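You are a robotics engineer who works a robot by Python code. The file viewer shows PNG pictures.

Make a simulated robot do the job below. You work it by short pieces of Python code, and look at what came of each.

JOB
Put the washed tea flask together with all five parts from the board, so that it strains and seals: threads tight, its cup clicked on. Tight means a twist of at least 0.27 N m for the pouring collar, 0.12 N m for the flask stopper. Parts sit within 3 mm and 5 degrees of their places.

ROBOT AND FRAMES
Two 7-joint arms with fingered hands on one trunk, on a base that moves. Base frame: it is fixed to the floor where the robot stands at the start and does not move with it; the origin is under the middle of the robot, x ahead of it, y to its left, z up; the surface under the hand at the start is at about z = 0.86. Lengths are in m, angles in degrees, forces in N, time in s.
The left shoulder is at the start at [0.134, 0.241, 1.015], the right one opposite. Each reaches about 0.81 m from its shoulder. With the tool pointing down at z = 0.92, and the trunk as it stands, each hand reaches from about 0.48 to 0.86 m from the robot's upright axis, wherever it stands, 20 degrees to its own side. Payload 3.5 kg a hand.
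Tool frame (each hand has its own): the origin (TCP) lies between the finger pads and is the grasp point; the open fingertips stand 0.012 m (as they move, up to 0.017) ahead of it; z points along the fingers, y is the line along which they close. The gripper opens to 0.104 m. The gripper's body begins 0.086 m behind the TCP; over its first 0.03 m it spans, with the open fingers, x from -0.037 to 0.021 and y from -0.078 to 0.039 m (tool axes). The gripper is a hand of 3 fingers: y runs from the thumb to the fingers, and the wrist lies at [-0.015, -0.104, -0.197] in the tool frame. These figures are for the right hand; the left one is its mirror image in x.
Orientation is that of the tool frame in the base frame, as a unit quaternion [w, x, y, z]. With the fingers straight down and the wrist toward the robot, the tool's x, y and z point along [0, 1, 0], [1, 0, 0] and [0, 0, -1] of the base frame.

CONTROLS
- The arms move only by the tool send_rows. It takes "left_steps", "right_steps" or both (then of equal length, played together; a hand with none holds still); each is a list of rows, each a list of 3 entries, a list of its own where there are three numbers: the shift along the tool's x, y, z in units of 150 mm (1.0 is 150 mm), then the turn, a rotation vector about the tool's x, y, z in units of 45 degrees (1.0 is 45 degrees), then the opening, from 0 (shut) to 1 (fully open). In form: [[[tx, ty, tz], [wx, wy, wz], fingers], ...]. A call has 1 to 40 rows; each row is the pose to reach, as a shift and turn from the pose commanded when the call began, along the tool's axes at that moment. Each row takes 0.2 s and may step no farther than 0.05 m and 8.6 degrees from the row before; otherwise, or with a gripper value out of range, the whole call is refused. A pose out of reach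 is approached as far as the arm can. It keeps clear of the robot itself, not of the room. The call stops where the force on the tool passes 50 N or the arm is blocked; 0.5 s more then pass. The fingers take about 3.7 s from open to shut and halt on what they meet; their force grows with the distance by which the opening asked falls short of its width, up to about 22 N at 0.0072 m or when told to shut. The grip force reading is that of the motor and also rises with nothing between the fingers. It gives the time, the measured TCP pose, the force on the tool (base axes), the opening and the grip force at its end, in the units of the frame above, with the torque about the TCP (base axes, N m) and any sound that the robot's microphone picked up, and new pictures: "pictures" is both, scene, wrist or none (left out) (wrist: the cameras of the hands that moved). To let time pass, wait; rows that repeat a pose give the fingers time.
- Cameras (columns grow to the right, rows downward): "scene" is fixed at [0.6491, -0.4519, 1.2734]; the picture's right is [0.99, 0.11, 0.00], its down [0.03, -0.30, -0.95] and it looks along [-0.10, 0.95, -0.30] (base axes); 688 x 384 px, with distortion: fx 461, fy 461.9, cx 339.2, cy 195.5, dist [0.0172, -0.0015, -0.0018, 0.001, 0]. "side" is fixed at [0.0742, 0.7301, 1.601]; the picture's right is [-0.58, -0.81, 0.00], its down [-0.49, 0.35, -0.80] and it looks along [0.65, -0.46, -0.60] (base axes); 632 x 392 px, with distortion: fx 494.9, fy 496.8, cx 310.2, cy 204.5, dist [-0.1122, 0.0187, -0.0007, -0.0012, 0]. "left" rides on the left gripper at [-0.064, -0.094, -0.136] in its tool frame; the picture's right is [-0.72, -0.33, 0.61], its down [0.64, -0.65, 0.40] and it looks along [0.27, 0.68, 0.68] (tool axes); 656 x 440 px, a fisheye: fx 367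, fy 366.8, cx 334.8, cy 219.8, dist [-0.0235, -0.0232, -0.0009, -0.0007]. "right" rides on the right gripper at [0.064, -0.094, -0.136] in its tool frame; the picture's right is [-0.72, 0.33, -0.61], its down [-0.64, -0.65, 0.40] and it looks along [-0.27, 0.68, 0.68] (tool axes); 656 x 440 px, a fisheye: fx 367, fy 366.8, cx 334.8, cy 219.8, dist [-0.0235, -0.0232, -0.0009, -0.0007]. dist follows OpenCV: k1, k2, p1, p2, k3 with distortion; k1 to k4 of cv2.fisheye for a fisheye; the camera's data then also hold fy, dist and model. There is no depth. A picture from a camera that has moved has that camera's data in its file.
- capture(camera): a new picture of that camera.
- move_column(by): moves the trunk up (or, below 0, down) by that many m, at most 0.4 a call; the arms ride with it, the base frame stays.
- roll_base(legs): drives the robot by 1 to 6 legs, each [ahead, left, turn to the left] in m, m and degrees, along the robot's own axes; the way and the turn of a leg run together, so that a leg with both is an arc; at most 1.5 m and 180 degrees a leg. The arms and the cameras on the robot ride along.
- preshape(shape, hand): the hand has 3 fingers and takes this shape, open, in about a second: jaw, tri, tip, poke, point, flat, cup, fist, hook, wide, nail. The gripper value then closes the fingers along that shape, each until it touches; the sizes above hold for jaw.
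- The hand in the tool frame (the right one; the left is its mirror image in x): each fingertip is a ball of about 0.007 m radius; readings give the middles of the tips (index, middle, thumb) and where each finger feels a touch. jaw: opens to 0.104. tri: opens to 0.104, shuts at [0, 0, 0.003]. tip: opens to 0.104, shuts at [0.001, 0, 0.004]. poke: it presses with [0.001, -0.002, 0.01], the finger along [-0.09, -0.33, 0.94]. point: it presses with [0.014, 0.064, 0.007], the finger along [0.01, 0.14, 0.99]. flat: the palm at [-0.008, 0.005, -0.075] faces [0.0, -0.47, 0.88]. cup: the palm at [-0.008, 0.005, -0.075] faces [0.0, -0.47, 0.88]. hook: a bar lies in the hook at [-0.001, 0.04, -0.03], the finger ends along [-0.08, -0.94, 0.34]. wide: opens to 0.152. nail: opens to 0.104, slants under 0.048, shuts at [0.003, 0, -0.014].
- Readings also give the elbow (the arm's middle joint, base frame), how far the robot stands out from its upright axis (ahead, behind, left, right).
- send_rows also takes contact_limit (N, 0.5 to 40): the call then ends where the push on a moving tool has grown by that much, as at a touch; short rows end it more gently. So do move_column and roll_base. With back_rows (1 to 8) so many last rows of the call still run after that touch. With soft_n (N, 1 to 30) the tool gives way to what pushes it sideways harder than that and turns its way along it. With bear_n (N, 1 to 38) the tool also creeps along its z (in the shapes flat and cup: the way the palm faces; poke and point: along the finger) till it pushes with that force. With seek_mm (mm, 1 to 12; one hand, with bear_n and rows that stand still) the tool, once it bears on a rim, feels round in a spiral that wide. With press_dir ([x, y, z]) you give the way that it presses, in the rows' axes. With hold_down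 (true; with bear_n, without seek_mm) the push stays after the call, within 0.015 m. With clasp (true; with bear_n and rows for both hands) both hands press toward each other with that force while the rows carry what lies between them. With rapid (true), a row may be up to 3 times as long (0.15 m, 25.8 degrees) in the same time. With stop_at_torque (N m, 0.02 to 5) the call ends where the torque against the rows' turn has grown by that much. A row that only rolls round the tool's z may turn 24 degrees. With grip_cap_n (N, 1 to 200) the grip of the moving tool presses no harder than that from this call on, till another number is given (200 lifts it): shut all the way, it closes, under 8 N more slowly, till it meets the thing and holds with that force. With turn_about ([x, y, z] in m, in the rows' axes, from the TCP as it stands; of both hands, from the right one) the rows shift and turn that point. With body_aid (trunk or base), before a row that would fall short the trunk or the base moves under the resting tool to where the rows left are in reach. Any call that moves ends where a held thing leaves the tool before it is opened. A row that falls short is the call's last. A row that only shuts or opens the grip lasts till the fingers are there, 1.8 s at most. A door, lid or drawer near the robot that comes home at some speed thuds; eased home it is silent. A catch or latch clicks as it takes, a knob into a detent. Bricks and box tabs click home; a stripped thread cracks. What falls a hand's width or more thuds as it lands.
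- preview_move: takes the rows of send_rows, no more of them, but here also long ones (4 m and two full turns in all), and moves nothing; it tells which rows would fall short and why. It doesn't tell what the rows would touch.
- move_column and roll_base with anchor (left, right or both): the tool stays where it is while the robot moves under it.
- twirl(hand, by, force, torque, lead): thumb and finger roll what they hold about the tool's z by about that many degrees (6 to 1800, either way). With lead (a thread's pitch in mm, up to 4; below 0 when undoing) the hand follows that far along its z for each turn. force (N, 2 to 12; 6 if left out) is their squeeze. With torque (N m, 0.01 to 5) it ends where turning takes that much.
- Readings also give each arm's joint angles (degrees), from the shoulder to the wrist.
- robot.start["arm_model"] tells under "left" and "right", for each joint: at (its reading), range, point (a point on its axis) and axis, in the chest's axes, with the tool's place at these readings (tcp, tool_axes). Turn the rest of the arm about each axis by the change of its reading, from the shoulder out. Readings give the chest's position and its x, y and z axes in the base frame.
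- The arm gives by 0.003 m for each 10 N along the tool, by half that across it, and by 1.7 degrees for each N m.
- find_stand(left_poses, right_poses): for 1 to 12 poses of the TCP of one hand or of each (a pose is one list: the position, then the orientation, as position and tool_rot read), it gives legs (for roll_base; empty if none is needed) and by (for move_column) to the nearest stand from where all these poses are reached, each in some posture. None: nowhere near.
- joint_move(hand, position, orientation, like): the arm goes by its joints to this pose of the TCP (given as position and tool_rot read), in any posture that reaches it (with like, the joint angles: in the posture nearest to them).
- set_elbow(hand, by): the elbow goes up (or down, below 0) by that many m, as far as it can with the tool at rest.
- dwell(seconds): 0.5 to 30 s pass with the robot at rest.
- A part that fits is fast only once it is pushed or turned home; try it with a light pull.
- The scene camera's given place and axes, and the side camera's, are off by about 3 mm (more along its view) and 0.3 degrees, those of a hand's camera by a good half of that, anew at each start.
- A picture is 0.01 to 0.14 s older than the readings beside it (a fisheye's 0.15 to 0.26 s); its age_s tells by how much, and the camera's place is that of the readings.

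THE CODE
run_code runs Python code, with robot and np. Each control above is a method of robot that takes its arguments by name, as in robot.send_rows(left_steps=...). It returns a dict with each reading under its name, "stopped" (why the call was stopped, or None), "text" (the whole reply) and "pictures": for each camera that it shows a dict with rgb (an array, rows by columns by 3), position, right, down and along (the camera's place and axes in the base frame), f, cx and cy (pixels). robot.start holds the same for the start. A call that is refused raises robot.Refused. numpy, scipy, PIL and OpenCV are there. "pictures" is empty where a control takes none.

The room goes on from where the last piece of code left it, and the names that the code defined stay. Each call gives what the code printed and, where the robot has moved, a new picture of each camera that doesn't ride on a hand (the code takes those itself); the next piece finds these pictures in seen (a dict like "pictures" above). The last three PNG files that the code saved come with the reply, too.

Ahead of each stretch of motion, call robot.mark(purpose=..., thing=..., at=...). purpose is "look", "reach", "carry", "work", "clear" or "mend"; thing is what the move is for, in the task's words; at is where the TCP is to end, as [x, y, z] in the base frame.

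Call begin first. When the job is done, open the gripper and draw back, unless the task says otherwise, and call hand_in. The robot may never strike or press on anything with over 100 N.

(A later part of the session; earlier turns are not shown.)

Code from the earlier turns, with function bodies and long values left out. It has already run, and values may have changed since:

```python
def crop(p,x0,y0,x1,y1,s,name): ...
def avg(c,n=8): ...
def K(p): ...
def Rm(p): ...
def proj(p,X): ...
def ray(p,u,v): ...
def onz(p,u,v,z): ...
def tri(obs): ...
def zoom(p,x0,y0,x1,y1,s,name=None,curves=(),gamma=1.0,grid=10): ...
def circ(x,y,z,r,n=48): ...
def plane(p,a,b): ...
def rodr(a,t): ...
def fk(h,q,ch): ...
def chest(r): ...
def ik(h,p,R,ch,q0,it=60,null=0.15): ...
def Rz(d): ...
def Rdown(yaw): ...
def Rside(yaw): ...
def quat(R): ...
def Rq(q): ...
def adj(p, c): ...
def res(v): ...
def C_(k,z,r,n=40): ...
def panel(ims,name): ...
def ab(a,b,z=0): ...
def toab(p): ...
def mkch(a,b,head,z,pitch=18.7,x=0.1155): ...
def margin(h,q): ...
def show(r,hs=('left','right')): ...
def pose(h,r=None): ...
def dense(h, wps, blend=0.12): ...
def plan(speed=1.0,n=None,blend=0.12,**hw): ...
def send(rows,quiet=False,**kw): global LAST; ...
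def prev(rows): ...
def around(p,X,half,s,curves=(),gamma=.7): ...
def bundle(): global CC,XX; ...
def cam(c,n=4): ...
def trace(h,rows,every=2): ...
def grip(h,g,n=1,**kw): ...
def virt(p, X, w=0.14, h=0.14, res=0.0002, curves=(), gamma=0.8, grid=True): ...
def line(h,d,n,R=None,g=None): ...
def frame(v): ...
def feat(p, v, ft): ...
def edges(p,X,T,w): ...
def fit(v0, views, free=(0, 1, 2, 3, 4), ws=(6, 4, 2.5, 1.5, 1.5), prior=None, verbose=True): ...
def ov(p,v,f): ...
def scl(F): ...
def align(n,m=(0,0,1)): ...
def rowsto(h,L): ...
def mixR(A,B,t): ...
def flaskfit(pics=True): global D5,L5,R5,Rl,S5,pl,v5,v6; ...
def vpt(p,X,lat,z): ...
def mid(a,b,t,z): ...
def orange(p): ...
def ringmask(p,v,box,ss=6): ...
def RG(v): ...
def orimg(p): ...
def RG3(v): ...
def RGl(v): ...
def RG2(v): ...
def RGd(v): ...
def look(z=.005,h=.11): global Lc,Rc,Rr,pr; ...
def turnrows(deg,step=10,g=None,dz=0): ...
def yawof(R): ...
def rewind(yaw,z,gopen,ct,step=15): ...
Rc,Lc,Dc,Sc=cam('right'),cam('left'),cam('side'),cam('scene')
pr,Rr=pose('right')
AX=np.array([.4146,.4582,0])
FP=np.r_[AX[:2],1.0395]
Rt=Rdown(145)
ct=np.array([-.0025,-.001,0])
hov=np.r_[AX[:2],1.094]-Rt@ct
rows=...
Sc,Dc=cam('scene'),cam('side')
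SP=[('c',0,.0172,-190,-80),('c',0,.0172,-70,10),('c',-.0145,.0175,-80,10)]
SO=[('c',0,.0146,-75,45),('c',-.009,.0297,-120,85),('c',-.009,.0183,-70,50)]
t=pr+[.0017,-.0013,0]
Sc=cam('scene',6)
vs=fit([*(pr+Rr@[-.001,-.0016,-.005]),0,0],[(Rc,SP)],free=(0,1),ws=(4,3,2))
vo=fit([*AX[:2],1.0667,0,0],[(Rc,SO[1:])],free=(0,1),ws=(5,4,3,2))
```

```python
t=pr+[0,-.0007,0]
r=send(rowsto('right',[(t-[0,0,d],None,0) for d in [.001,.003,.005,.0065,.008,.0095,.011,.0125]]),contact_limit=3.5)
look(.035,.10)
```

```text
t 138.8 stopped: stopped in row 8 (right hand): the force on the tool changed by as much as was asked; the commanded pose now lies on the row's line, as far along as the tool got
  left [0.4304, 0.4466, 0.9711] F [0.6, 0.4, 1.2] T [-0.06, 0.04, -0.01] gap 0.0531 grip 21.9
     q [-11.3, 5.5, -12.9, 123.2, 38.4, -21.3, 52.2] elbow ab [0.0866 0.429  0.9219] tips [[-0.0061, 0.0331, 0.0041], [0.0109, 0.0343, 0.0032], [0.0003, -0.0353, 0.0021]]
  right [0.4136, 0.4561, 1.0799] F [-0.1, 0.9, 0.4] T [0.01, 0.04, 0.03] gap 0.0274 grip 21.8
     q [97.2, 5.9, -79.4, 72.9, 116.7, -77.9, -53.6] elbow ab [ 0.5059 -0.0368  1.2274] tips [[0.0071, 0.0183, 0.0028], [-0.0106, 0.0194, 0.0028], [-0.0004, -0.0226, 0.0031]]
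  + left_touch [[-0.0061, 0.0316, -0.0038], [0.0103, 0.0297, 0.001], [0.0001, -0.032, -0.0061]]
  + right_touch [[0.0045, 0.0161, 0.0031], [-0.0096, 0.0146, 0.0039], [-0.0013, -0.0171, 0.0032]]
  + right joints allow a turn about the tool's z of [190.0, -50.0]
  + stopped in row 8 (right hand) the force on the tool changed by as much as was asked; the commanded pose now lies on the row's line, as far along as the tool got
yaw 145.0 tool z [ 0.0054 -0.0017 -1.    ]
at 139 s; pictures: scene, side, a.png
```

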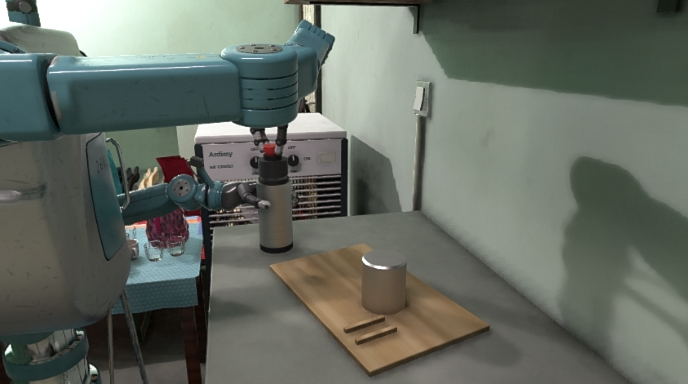

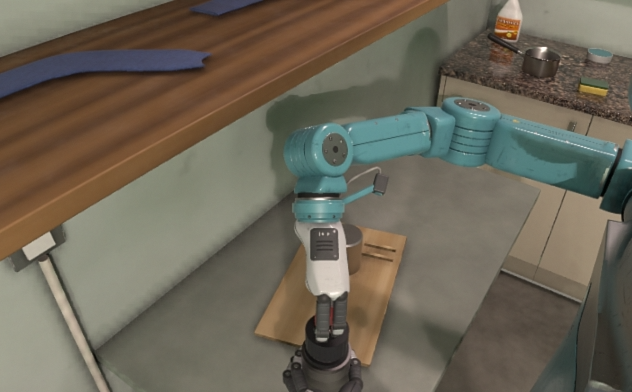

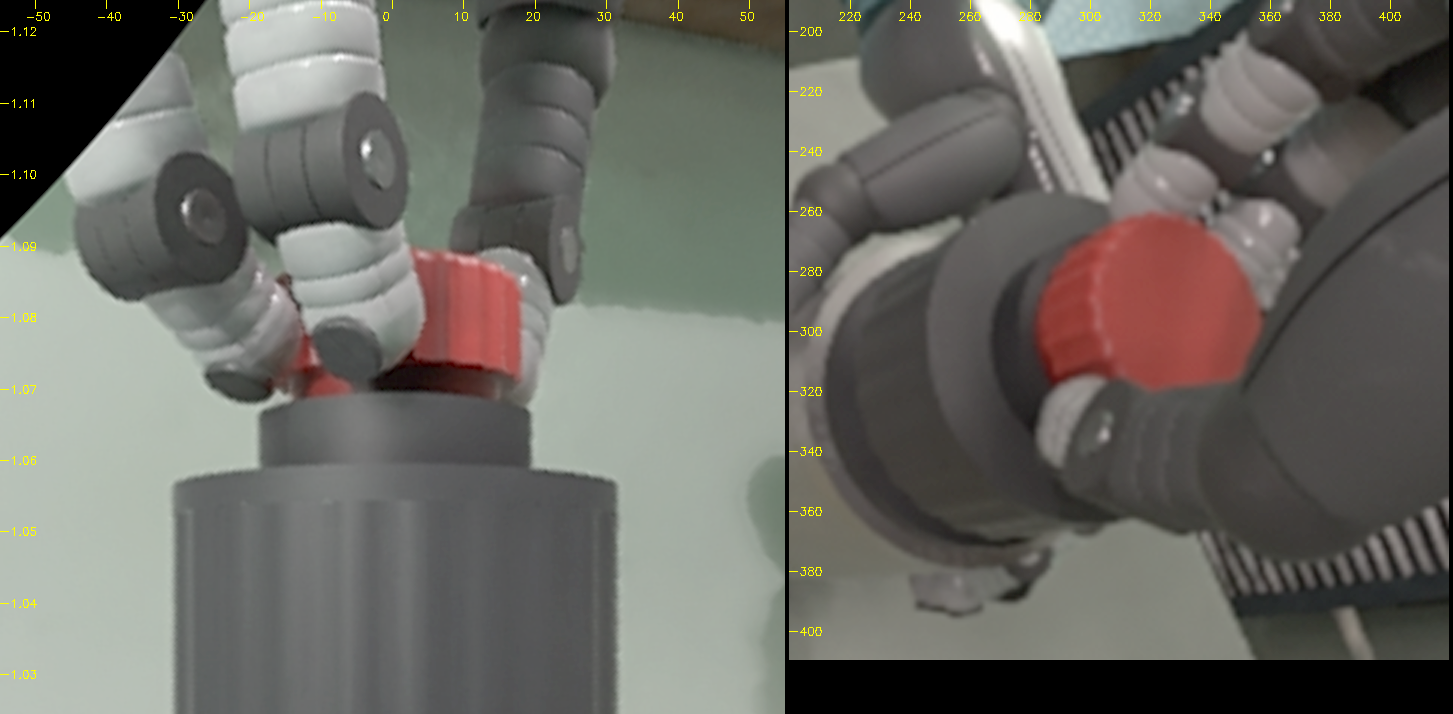

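```python
AX=np.array([.4151,.4578,0])
robot.mark(purpose='work',thing='flask stopper',at=[*AX[:2],1.077])
r=send(turnrows(145,10),turn_about=[-.002,-.001,0],bear_n=3,stop_at_torque=0.12);look(.035,.10)
```

```text
t 142.6 stopped: None
  left [0.4315, 0.4447, 0.9707] F [2.8, -1.5, -0.1] T [-0.09, 0.04, -0.03] gap 0.0531 grip 22.4
     q [-11.3, 5.4, -13.0, 123.1, 38.4, -21.3, 52.2] elbow ab [0.089  0.4337 0.9277] tips [[-0.0057, 0.0345, 0.0039], [0.0109, 0.0343, 0.0032], [0.0003, -0.0353, 0.0021]]
  right [0.4171, 0.4589, 1.0787] F [-2.6, 2.0, 3.6] T [0.0, 0.05, 0.01] gap 0.0261 grip 22.4
     q [112.3, -8.8, -93.9, 90.1, 74.0, -103.9, 120.8] elbow ab [0.4744 0.0382 1.2968] tips [[0.006, 0.0194, 0.0032], [-0.011, 0.0194, 0.004], [-0.0004, -0.0226, 0.0031]]
  + left_touch [[-0.0055, 0.0317, -0.0045], [0.0112, 0.0295, 0.0005], [-0.0004, -0.0323, -0.0067]]
  + right_touch [[0.0036, 0.0163, 0.0037], [-0.0094, 0.0167, 0.0053], [0.0004, -0.0165, 0.0029]]
  + right joints allow a turn about the tool's z of [40.0, -190.0]
yaw -0.3 tool z [ 0.0057  0.0028 -1.    ]
at 143 s; pictures: scene, side, a.png
```

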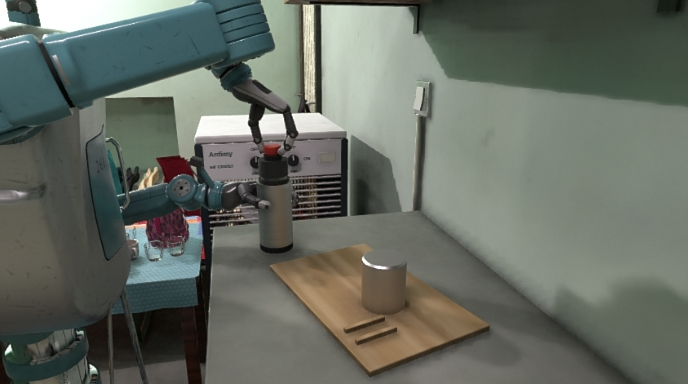

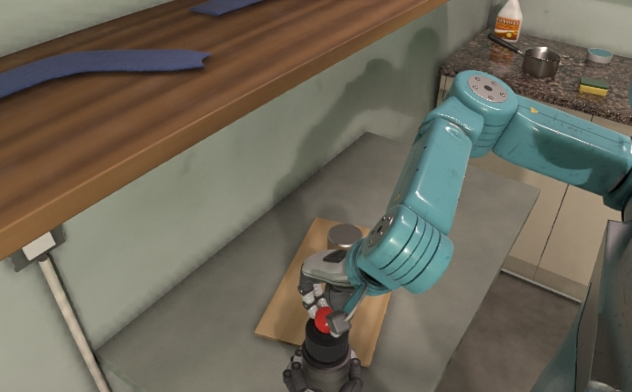

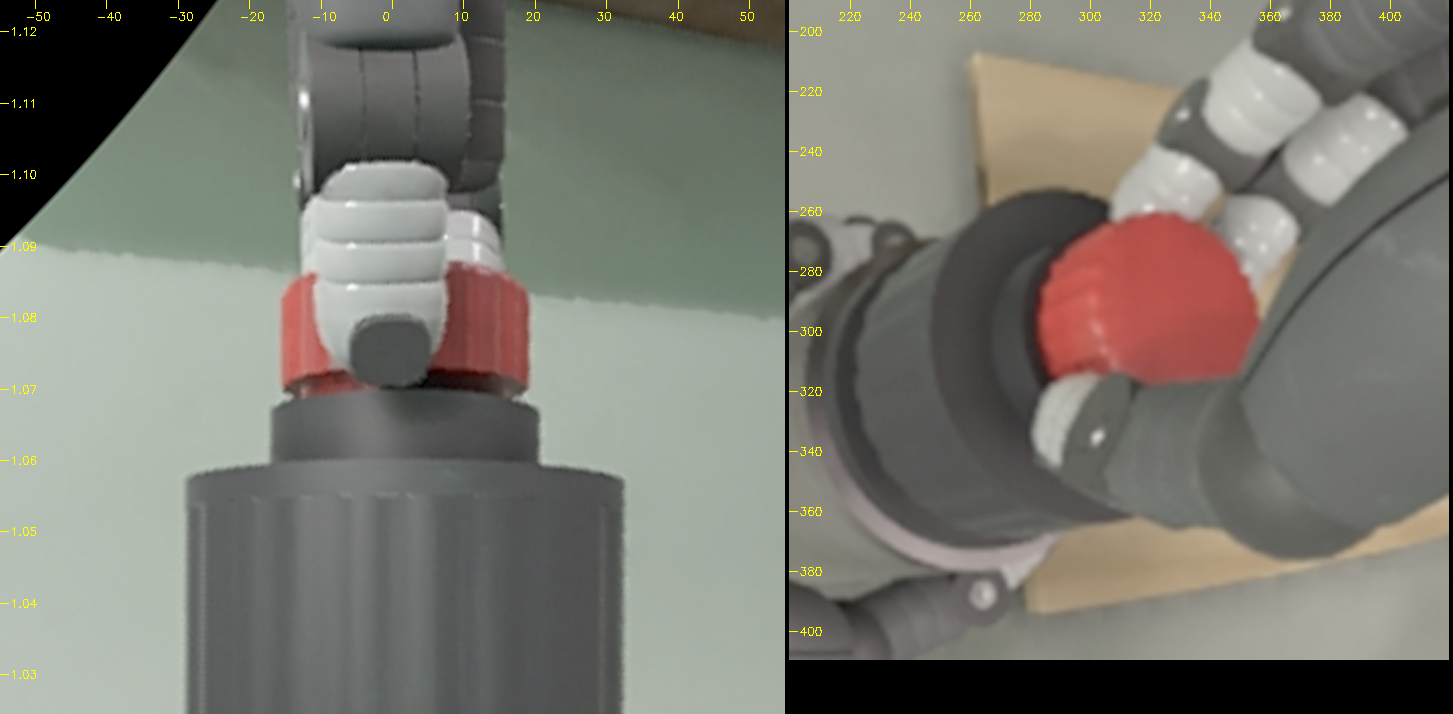

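```python
r=send(rewind(150,1.0795,.43,[-.002,-.001,0]));look(.035,.10)
SP2=[('c',0,.0168,-190,-80),('c',-.0135,.0172,-80,10),('c',-.0255,.0297,-100,60)]
vs=fit([*AX[:2],1.0828,0,0],[(Rc,SP2)],free=(0,1),ws=(6,4,3,2));print(Rr.T@(vs[:3]-pr),Rr.T@(np.r_[AX[:2],pr[2]]-pr))
```

```text
t 146.3 stopped: None
  left [0.43, 0.4456, 0.9705] F [0.2, 0.2, 0.7] T [-0.09, 0.04, 0.0] gap 0.0531 grip 21.8
     q [-11.3, 5.6, -13.1, 122.8, 38.6, -20.8, 52.1] elbow ab [0.0886 0.4321 0.9279] tips [[-0.0057, 0.0345, 0.0039], [0.0122, 0.0335, 0.0031], [0.0003, -0.0353, 0.0021]]
  right [0.4119, 0.4565, 1.078] F [-0.4, -0.4, 1.0] T [0.0, -0.01, -0.02] gap 0.0446 grip 0.1
     q [95.1, 3.6, -76.7, 69.3, 116.0, -82.5, -59.0] elbow ab [ 0.5023 -0.0266  1.2219] tips [[0.0066, 0.0286, 0.004], [-0.011, 0.0287, 0.0043], [-0.0008, -0.029, 0.0031]]
  + left_touch [[-0.008, 0.0362, -0.0188], [0.0118, 0.0298, 0.001], [-0.0006, -0.0323, -0.0057]]
  + right joints allow a turn about the tool's z of [190.0, -50.0]
yaw 150.3 tool z [-0.0037  0.0025 -1.    ]
fit [0.4162 0.4588 1.0828 0.     0.    ] tilt 0.0 deg med res [0.37]
[-0.0041 -0.0026 -0.0048] [-0.0027 -0.0021 -0.    ]
at 146 s; pictures: scene, side, a.png
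```

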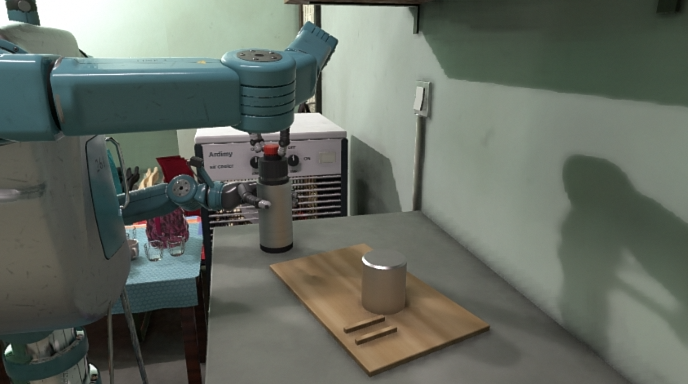

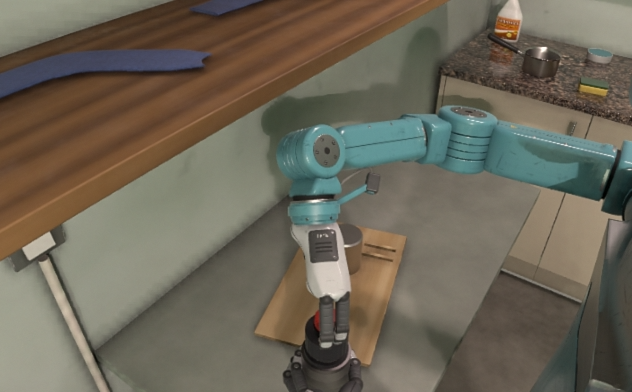

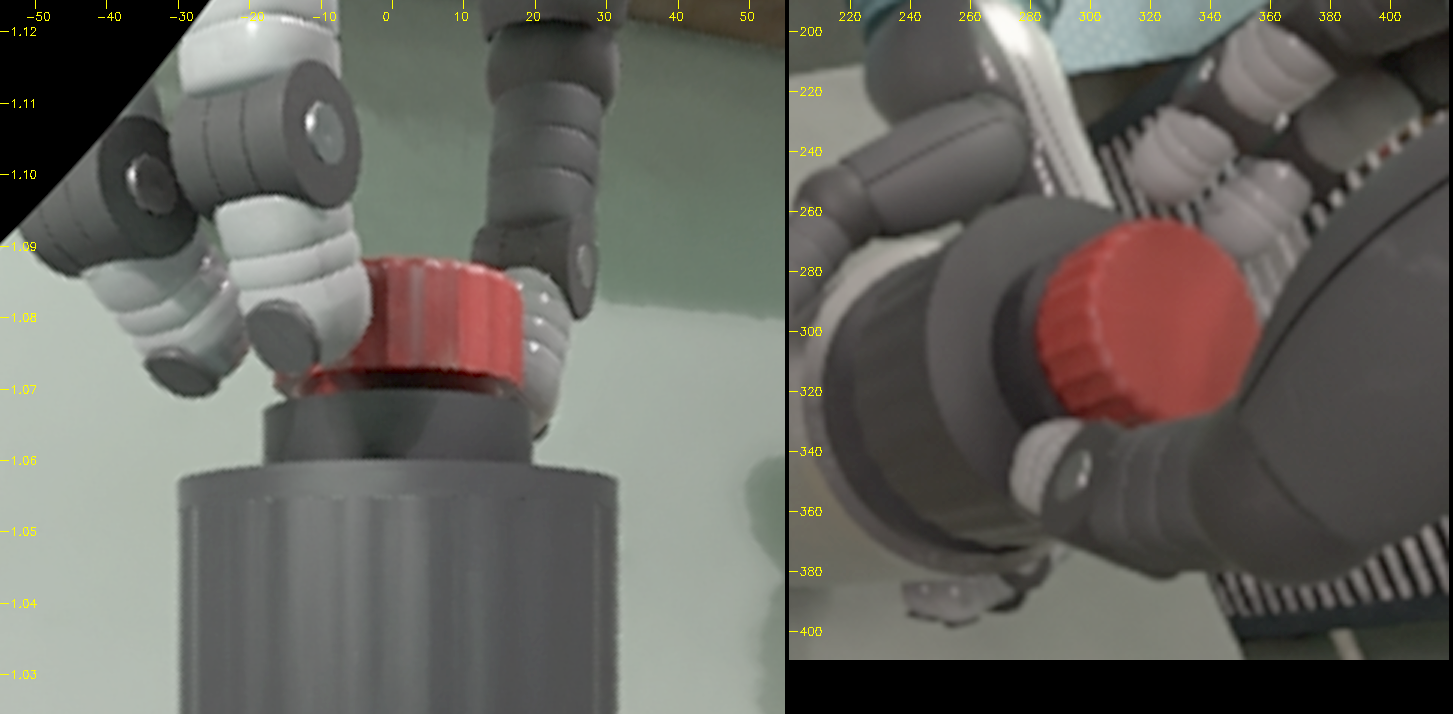

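```python
d=[-.0005/.15,-.001/.15,-.0012/.15]
r=send({'right_steps':[[d,[0,0,0],.38],[d,[0,0,0],0.0]]},quiet=True)
r=send(turnrows(155,7),turn_about=[-.0028,0,0],bear_n=2.5,stop_at_torque=0.10);look(.035,.10)
```

```text
t 153.3 stopped: None
  left [0.4299, 0.4457, 0.9706] F [-1.0, 0.9, 1.3] T [-0.1, 0.03, -0.08] gap 0.0527 grip 22.2
     q [-11.2, 5.9, -13.1, 122.9, 38.8, -20.9, 52.1] elbow ab [0.0878 0.4336 0.9259] tips [[-0.0063, 0.033, 0.0036], [0.0115, 0.0339, 0.0033], [0.0003, -0.0353, 0.0021]]
  right [0.4172, 0.4617, 1.0777] F [0.7, -1.5, 3.4] T [-0.01, -0.05, 0.08] gap 0.0255 grip 22.3
     q [107.1, -10.5, -89.7, 86.9, 69.4, -110.4, 121.7] elbow ab [0.4783 0.0445 1.2731] tips [[0.0061, 0.0178, 0.0037], [-0.0095, 0.0207, 0.0034], [-0.0008, -0.0236, 0.0025]]
  + left_touch [[-0.0064, 0.0356, -0.0191], [0.0113, 0.0299, 0.0004], [0.0003, -0.0317, -0.006]]
  + right_touch [[0.0051, 0.0148, 0.0039], [-0.0081, 0.016, 0.0072], [-0.0011, -0.0177, 0.0028]]
  + right joints allow a turn about the tool's z of [40.0, -200.0]
yaw -4.8 tool z [ 0.0058  0.0026 -1.    ]
at 153 s; pictures: scene, side, a.png
```

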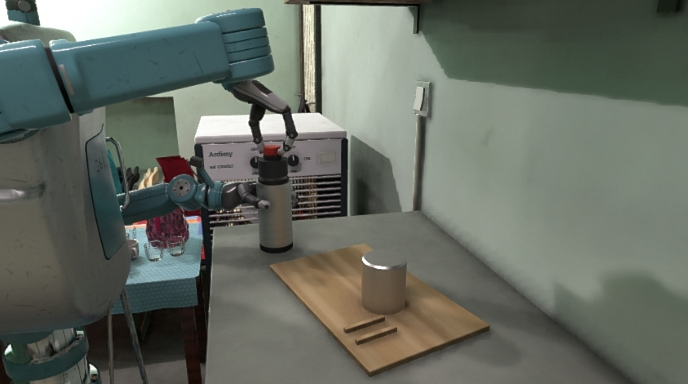

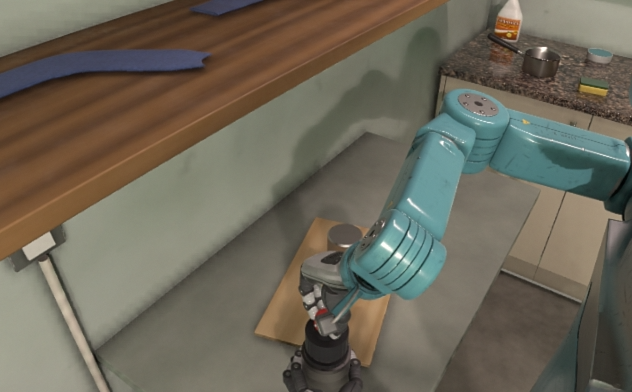

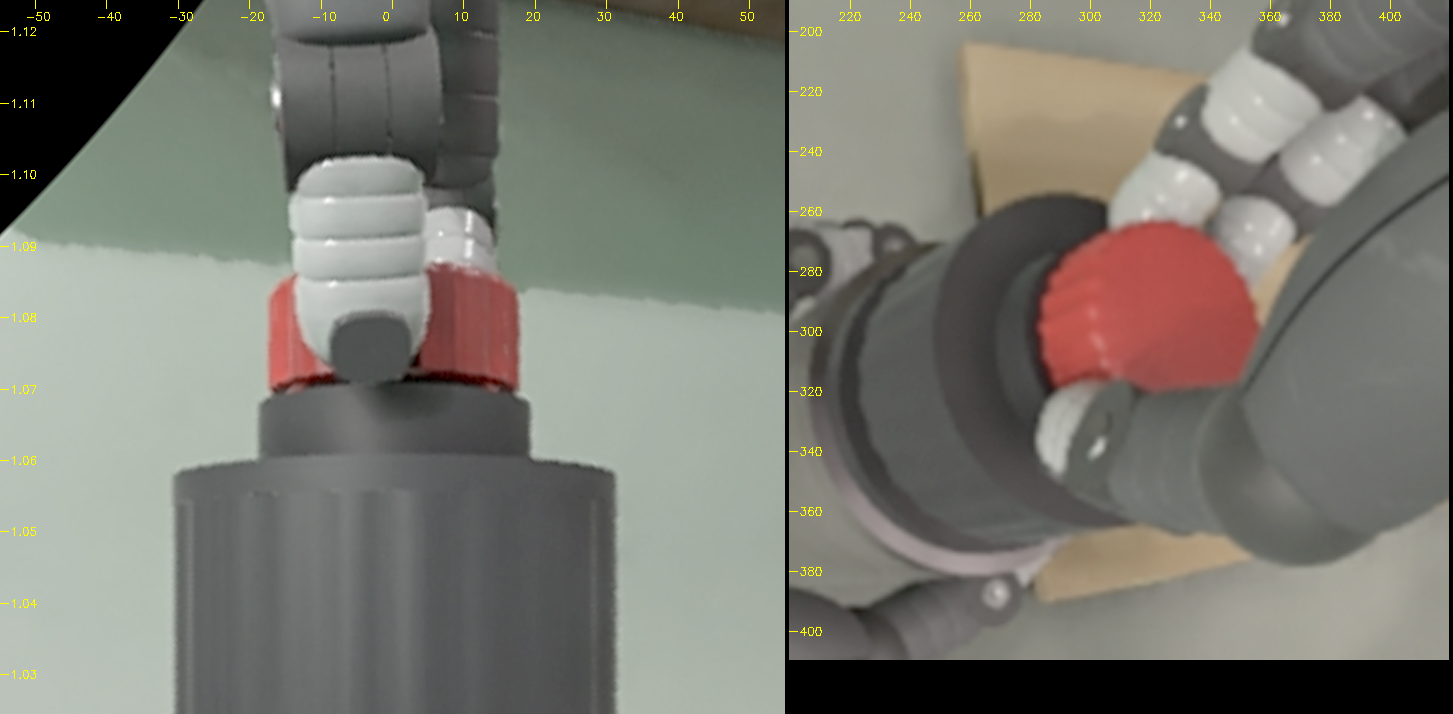

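```python
r=send(rewind(150,1.0828,.43,[-.002,0,0]))
r=grip('right',0.0);look(.035,.10)
```

```text
t 157.2 stopped: None
  left [0.4301, 0.4456, 0.9707] F [-0.1, 0.5, 0.6] T [-0.08, 0.07, 0.0] gap 0.0527 grip 21.8
     q [-11.3, 5.3, -12.8, 123.4, 38.3, -21.5, 52.2] elbow ab [0.0895 0.4335 0.9229] tips [[-0.0063, 0.033, 0.0036], [0.0115, 0.0339, 0.0033], [0.0003, -0.0353, 0.0021]]
  right [0.4113, 0.4572, 1.0819] F [-0.1, 0.3, -0.5] T [0.02, 0.01, -0.02] gap 0.0443 grip 0.0
     q [95.6, 3.5, -75.9, 69.3, 116.0, -83.3, -58.7] elbow ab [ 0.5034 -0.0296  1.221 ] tips [[0.0065, 0.0287, 0.0044], [-0.011, 0.0302, 0.0037], [0.0, -0.0306, 0.0035]]
  + left_touch [[-0.0065, 0.0354, -0.0192], [0.0103, 0.0297, 0.0012], [-0.0005, -0.032, -0.0063]]
  + right joints allow a turn about the tool's z of [190.0, -50.0]
t 158.8 stopped: None
  left [0.4301, 0.4456, 0.9707] F [-0.3, -0.4, -0.1] T [-0.05, 0.04, 0.03] gap 0.0527 grip 22.4
     q [-11.3, 5.3, -12.9, 123.4, 38.3, -21.5, 52.2] elbow ab [0.0895 0.4335 0.9229] tips [[-0.0063, 0.033, 0.0036], [0.0115, 0.0339, 0.0033], [0.0003, -0.0353, 0.0021]]
  right [0.4113, 0.4572, 1.0815] F [-0.3, -0.3, -0.5] T [0.0, 0.02, 0.03] gap 0.0266 grip 15.9
     q [95.6, 3.5, -76.0, 69.4, 115.8, -83.2, -58.5] elbow ab [ 0.5034 -0.0296  1.221 ] tips [[0.0064, 0.0178, 0.0046], [-0.011, 0.0192, 0.0044], [0.0006, -0.0229, 0.0031]]
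  + left_mean force [0.15, -0.1, 0.69]
  + left_touch [[-0.0068, 0.0361, -0.0186], [0.0109, 0.0305, 0.0008], [0.0004, -0.0314, -0.0057]]
  + right_mean force [-0.2, 0.06, 0.15]
  + right_touch [[0.0044, 0.0142, 0.004], [-0.0103, 0.014, 0.0043], [0.0003, -0.017, 0.0031]]
  + right joints allow a turn about the tool's z of [190.0, -50.0]
yaw 150.3 tool z [-0.001   0.0017 -1.    ]
at 159 s; pictures: scene, side, a.png
```

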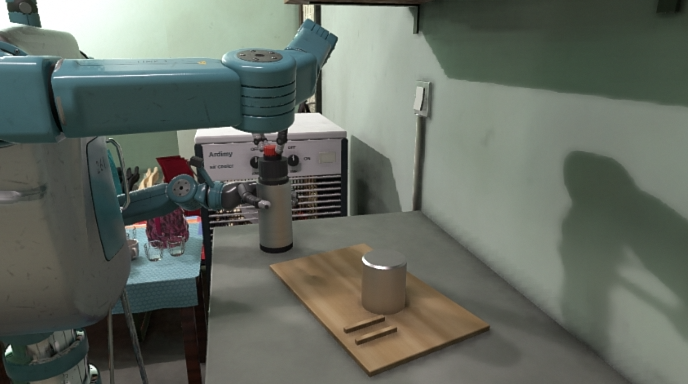

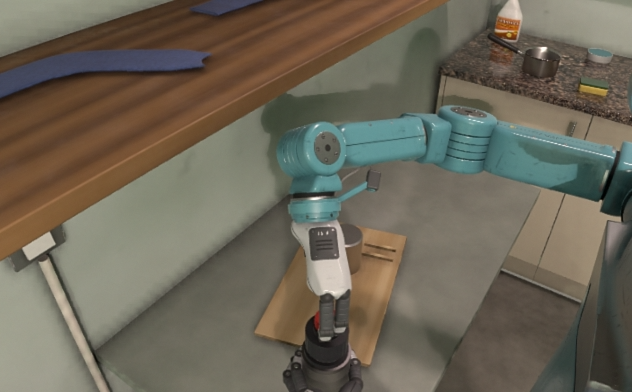

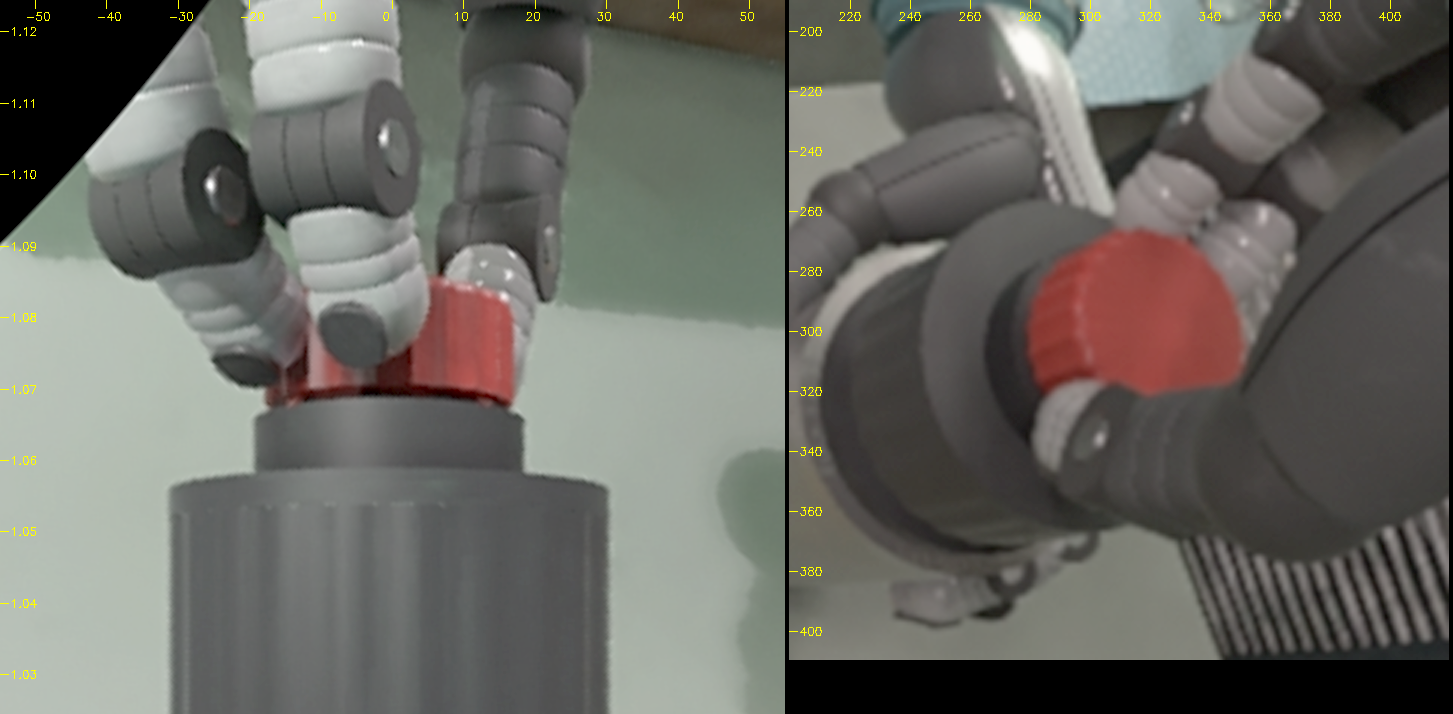

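```python
r=send(turnrows(155,4.2,dz=.0014),turn_about=[-.0028,-.0008,0],stop_at_torque=0.13);look(.035,.10);print(r['text'][:250])
```

```text
t 166.7 stopped: None
  left [0.4299, 0.4456, 0.9707] F [-0.4, 0.8, 0.6] T [-0.06, 0.03, -0.01] gap 0.0526 grip 21.3
     q [-11.4, 5.7, -13.1, 122.9, 38.6, -20.8, 52.1] elbow ab [0.0885 0.4309 0.9272] tips [[-0.0073, 0.0324, 0.0034], [0.0118, 0.0337, 0.0027], [0.0003, -0.0353, 0.0021]]
  right [0.4149, 0.4607, 1.0818] F [0.1, 0.2, -0.1] T [-0.04, -0.04, 0.01] gap 0.0265 grip 15.5
     q [112.6, -10.6, -94.2, 87.3, 75.6, -105.5, 123.5] elbow ab [0.4737 0.0498 1.3   ] tips [[0.0064, 0.0178, 0.0046], [-0.0117, 0.0197, 0.0037], [-0.0013, -0.0232, 0.0022]]
  + left_touch [[-0.0077, 0.0354, -0.0183], [0.0121, 0.0299, 0.001], [-0.0004, -0.0321, -0.0053]]
  + right_touch [[0.0037, 0.0139, 0.0045], [-0.0098, 0.0145, 0.0033], [-0.0019, -0.0183, 0.0027]]
  + right joints allow a turn about the tool's z of [40.0, -200.0]
yaw -4.6 tool z [ 0.0058  0.0026 -1.    ]
time: 166.7
left_position: [0.4299, 0.4456, 0.9707]
left_tool_rot: [0.648, 0.241, 0.685, -0.23]
left_force: [-0.4, 0.8, 0.6]
left_ft_torque: [-0.06, 0.03, -0.01]
left_finger_gap: 0.0526
left_finger_force: 21.3
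left_shape: jaw
left_fingertips: [[-0.00
at 167 s; pictures: scene, side, a.png
```

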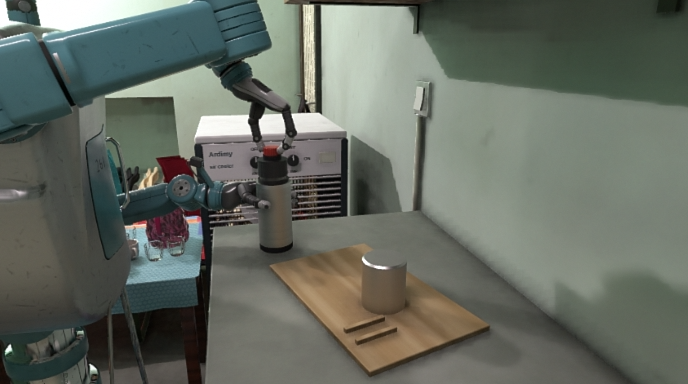

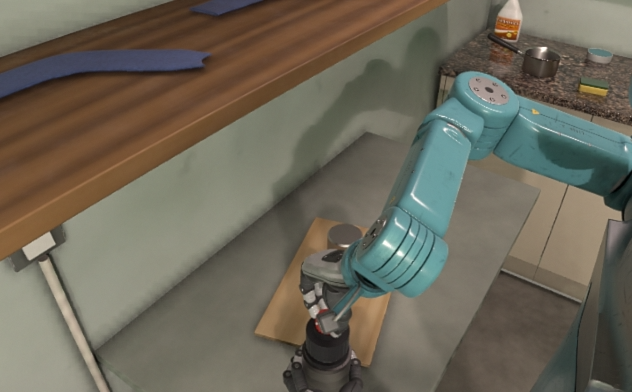

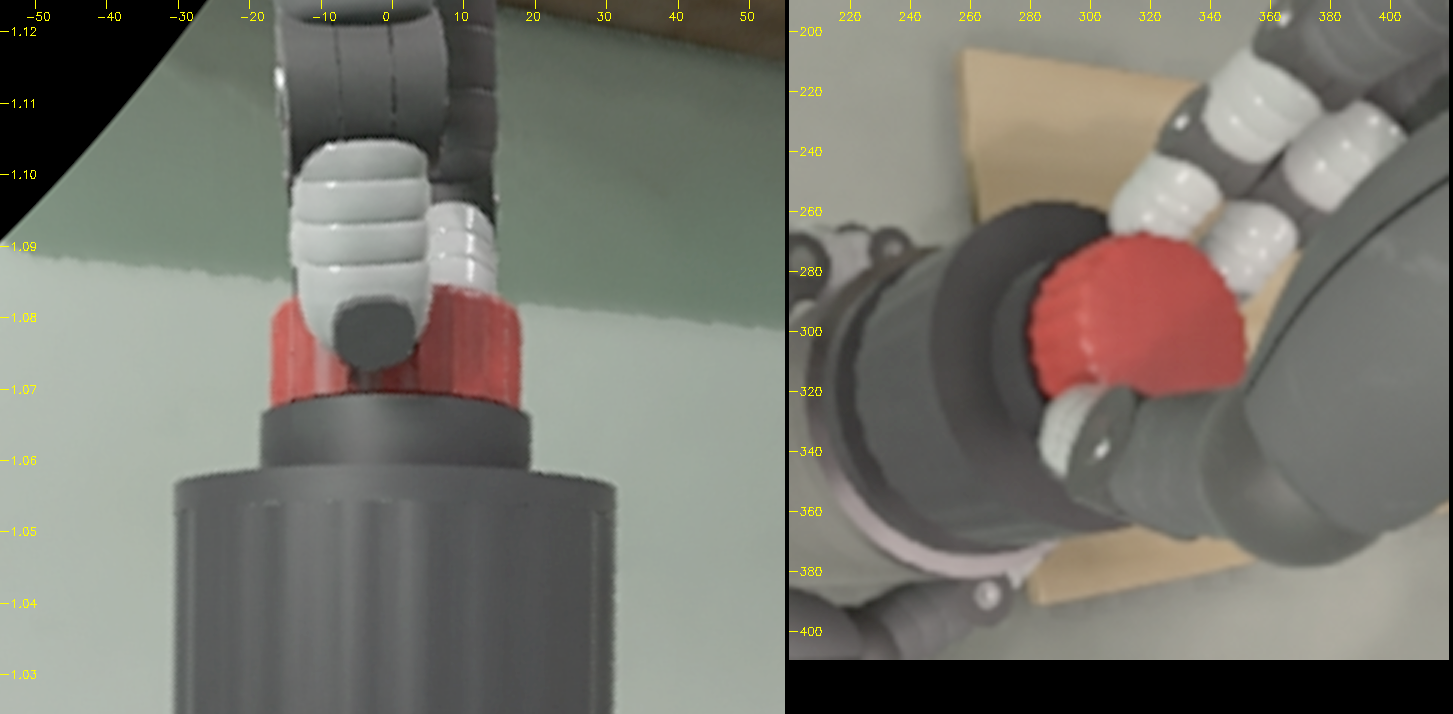

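```python
rows=turnrows(25,3.2);prev(rows)
r=send(rows,turn_about=[-.0028,-.0008,0],stop_at_torque=0.14);look(.035,.10)
```

```text
9 rows; every row is in reach
right fingertips at the last pose, as now bent (base frame): [[0.434, 0.457, 1.076], [0.426, 0.441, 1.076], [0.395, 0.472, 1.078]]
t 168.9 stopped: None
  left [0.4299, 0.4458, 0.9708] F [-0.5, -0.2, -0.1] T [0.0, -0.04, -0.01] gap 0.053 grip 21.6
     q [-11.3, 5.7, -13.0, 123.1, 38.6, -20.9, 52.1] elbow ab [0.0883 0.4326 0.9258] tips [[-0.0062, 0.0325, 0.0047], [0.0108, 0.0354, 0.0034], [0.0003, -0.0353, 0.0021]]
  right [0.4164, 0.4597, 1.0795] F [1.3, 0.7, 0.2] T [-0.05, -0.05, 0.0] gap 0.0253 grip 14.7
     q [111.2, -18.5, -94.3, 70.7, 82.5, -115.6, 138.6] elbow ab [0.4582 0.084  1.2851] tips [[0.0064, 0.0178, 0.0046], [-0.0111, 0.0183, 0.0039], [-0.0005, -0.0232, 0.0038]]
  + left_touch [[-0.0069, 0.0347, -0.0182], [0.0108, 0.029, 0.0006], [-0.0004, -0.0316, -0.006]]
  + right_touch [[0.0037, 0.0134, 0.0039], [-0.0103, 0.014, 0.0047], [-0.0003, -0.0176, 0.0027]]
  + right joints allow a turn about the tool's z of [10.0, -220.0]
yaw -30.1 tool z [ 0.0027 -0.0007 -1.    ]
at 169 s; pictures: scene, side, a.png
```

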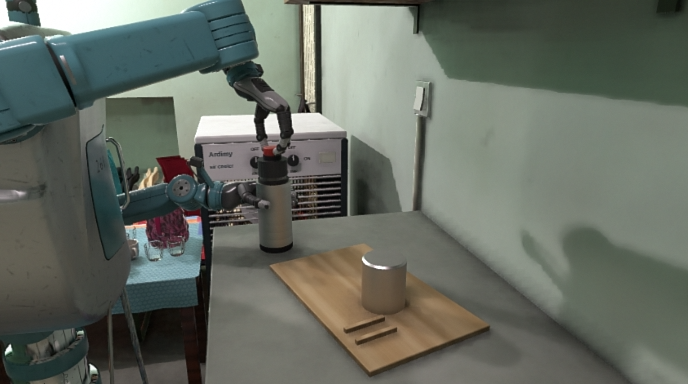

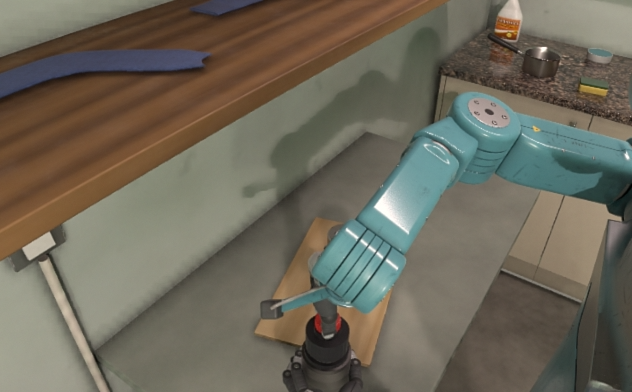

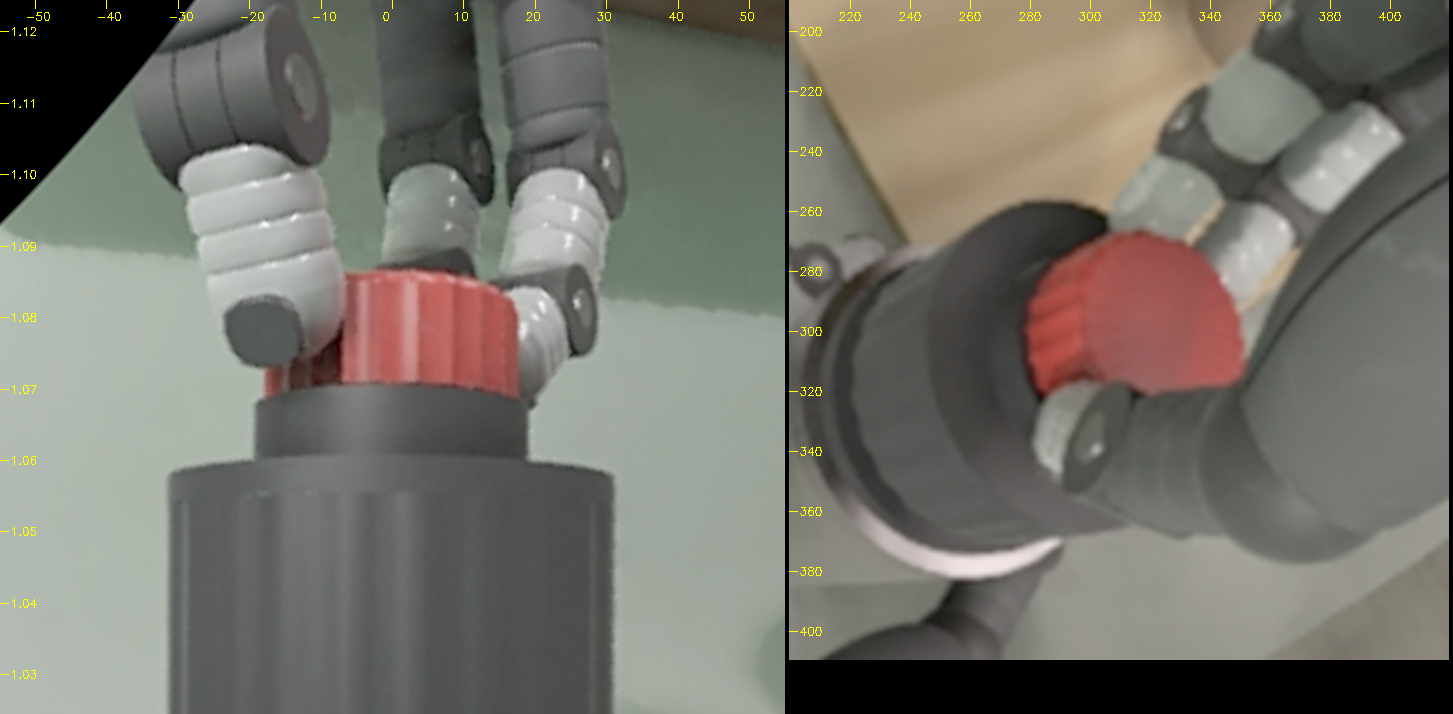

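```python
AX=np.array([.4146,.4581,0])
r=send(rewind(80,1.0805,.43,[-.0025,-.0005,0]),quiet=True)
r=grip('right',0.0)
r=send(turnrows(85,3.5,dz=.0005),turn_about=[-.0028,-.0008,0],stop_at_torque=0.14);look(.035,.10);print(r['text'][:100])
```

```text
t 173.9 stopped: None
  left [0.4301, 0.4458, 0.9707] F [-0.6, 0.7, 0.2] T [-0.09, 0.08, 0.0] gap 0.0532 grip 21.9
     q [-11.3, 5.5, -12.9, 123.2, 38.5, -21.2, 52.2] elbow ab [0.0877 0.4323 0.9238] tips [[-0.006, 0.0335, 0.0039], [0.0108, 0.0354, 0.0034], [0.0003, -0.0353, 0.0021]]
  right [0.4125, 0.4597, 1.0806] F [0.9, -1.0, -0.1] T [0.01, 0.04, -0.02] gap 0.0247 grip 21.0
     q [107.0, 14.6, -90.1, 104.3, 76.8, -60.4, 40.9] elbow ab [ 0.5003 -0.0841  1.2738] tips [[0.0064, 0.0182, 0.0036], [-0.0108, 0.0192, 0.0044], [0.0001, -0.0221, 0.0024]]
  + left_mean force [0.12, 0.44, 0.21]
  + left_touch [[-0.0075, 0.0351, -0.0181], [0.0113, 0.03, 0.0005], [0.0001, -0.0323, -0.0059]]
  + right_mean force [0.02, -0.18, 0.2]
  + right_touch [[0.0057, 0.0151, 0.0046], [-0.0094, 0.015, 0.0038], [0.0001, -0.0168, 0.0033]]
  + right joints allow a turn about the tool's z of [120.0, -110.0]
t 178.5 stopped: stopped in row 18 (right hand): the torque grew by the amount asked; the commanded pose is now the measured one
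  left [0.4302, 0.4453, 0.9707] F [-1.0, -0.2, 1.4] T [-0.04, 0.01, -0.15] gap 0.0531 grip 22.5
     q [-11.0, 6.0, -13.0, 123.1, 39.0, -21.4, 52.3] elbow ab [0.0906 0.4334 0.9238] tips [[-0.006, 0.0338, 0.0036], [0.0108, 0.0354, 0.0034], [0.0003, -0.0353, 0.0021]]
  right [0.4152, 0.4605, 1.0806] F [0.8, 0.4, -0.2] T [-0.03, 0.01, 0.13] gap 0.024 grip 22.1
     q [112.7, -0.2, -93.6, 100.8, 68.7, -90.1, 100.8] elbow ab [ 0.4883 -0.0056  1.2999] tips [[0.0064, 0.0182, 0.0036], [-0.0106, 0.0178, 0.0032], [0.0001, -0.0221, 0.0024]]
  + left_touch [[-0.0069, 0.0365, -0.0187], [0.0104, 0.0294, 0.0016], [0.0004, -0.032, -0.0059]]
  + right_touch [[0.0052, 0.0137, 0.004], [-0.0089, 0.0152, 0.0046], [0.0002, -0.0175, 0.0031]]
  + right joints allow a turn about the tool's z of [70.0, -170.0]
  + stopped in row 18 (right hand) the torque grew by the amount asked; the commanded pose is now the measured one
yaw 26.0 tool z [-0.0011 -0.0017 -1.    ]
time: 178.5
left_position: [0.4302, 0.4453, 0.9707]
left_tool_rot: [0.646, 0.244, 0.685, -0.234]
lef
at 179 s; pictures: scene, side, a.png
```

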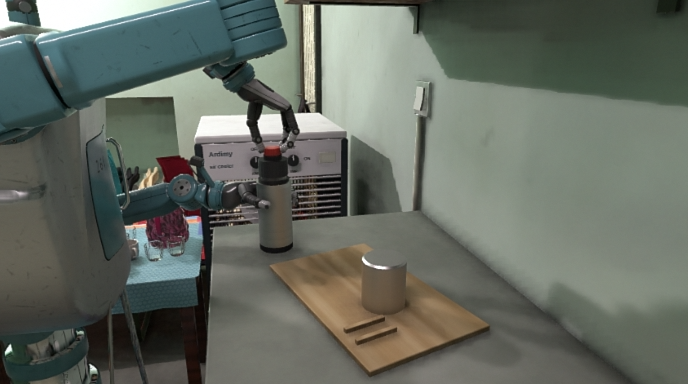

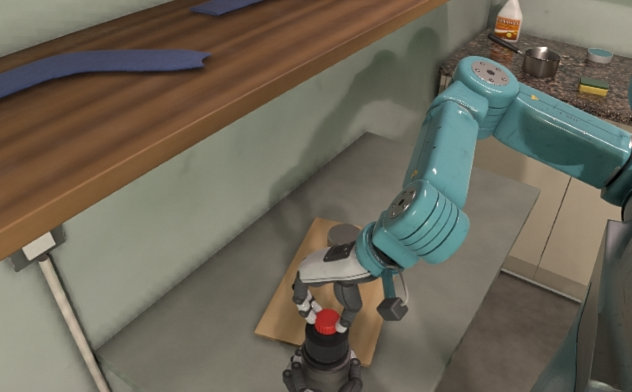

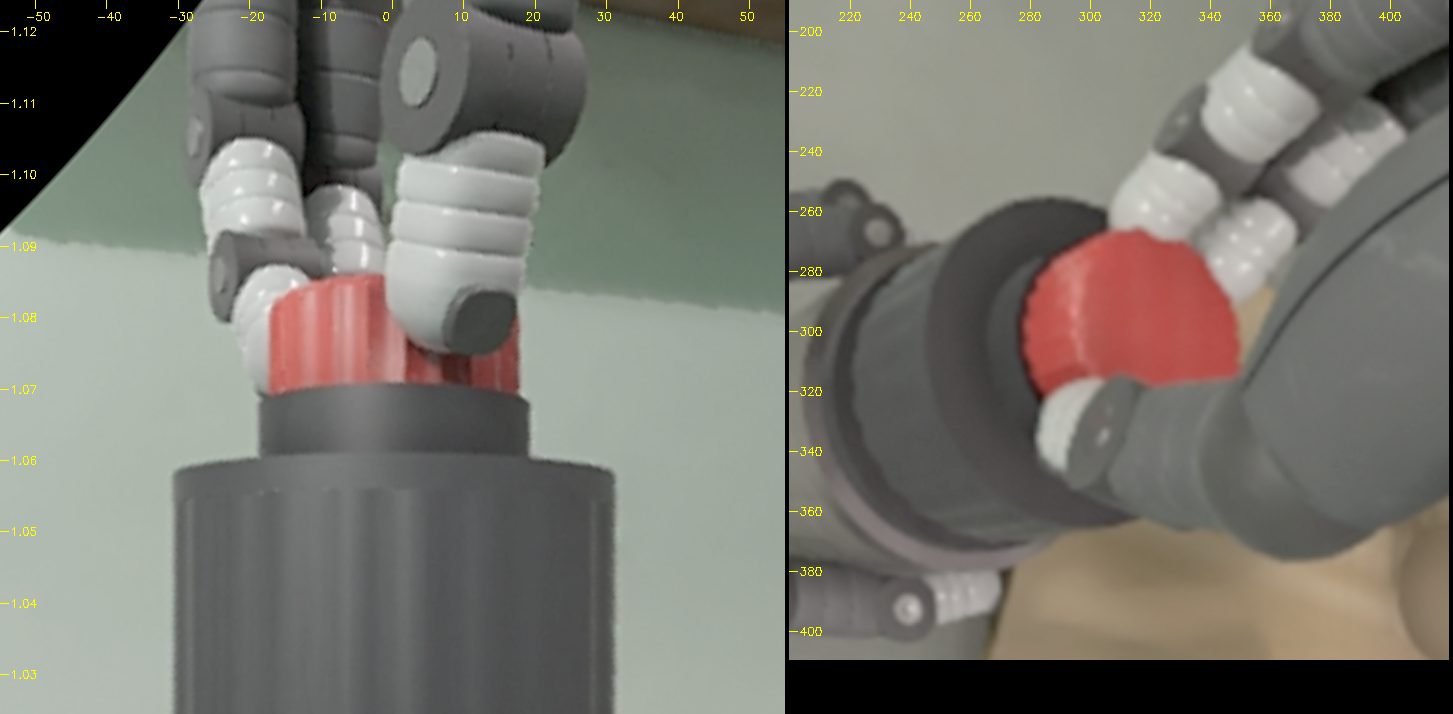

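```python
r=send({'right_steps':[[[0,0,0],[0,0,float(a)/45],0.0] for a in np.arange(1,9)*1.25]},turn_about=[-.0022,-.0008,0],stop_at_torque=0.065);look(.035,.10)
```

```text
t 181.5 stopped: stopped in row 7 (right hand): the torque grew by the amount asked; the commanded pose is now the measured one
  left [0.4303, 0.4451, 0.9706] F [-1.1, -0.5, -0.1] T [-0.07, 0.04, -0.21] gap 0.0531 grip 21.8
     q [-10.8, 6.5, -13.1, 123.0, 39.5, -21.5, 52.5] elbow ab [0.0913 0.4394 0.9243] tips [[-0.0064, 0.0335, 0.0035], [0.0108, 0.0354, 0.0034], [0.0003, -0.0353, 0.0021]]
  right [0.415, 0.4609, 1.0805] F [0.3, 0.5, 0.3] T [-0.02, 0.0, 0.17] gap 0.0239 grip 22.3
     q [112.7, -2.5, -93.5, 98.4, 69.9, -94.0, 106.0] elbow ab [0.487  0.0038 1.3014] tips [[0.0064, 0.0182, 0.0036], [-0.0114, 0.0195, 0.0043], [0.0001, -0.0221, 0.0024]]
  + left_touch [[-0.0079, 0.035, -0.0173], [0.011, 0.0284, 0.0011], [-0.0001, -0.0323, -0.006]]
  + right_touch [[0.0036, 0.0138, 0.0039], [-0.0102, 0.0154, 0.0031], [-0.0012, -0.0175, 0.0028]]
  + right joints allow a turn about the tool's z of [60.0, -170.0]
  + stopped in row 7 (right hand) the torque grew by the amount asked; the commanded pose is now the measured one
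yaw 19.3 tool z [-0.0012 -0.0016 -1.    ]
at 182 s; pictures: scene, side, a.png
```

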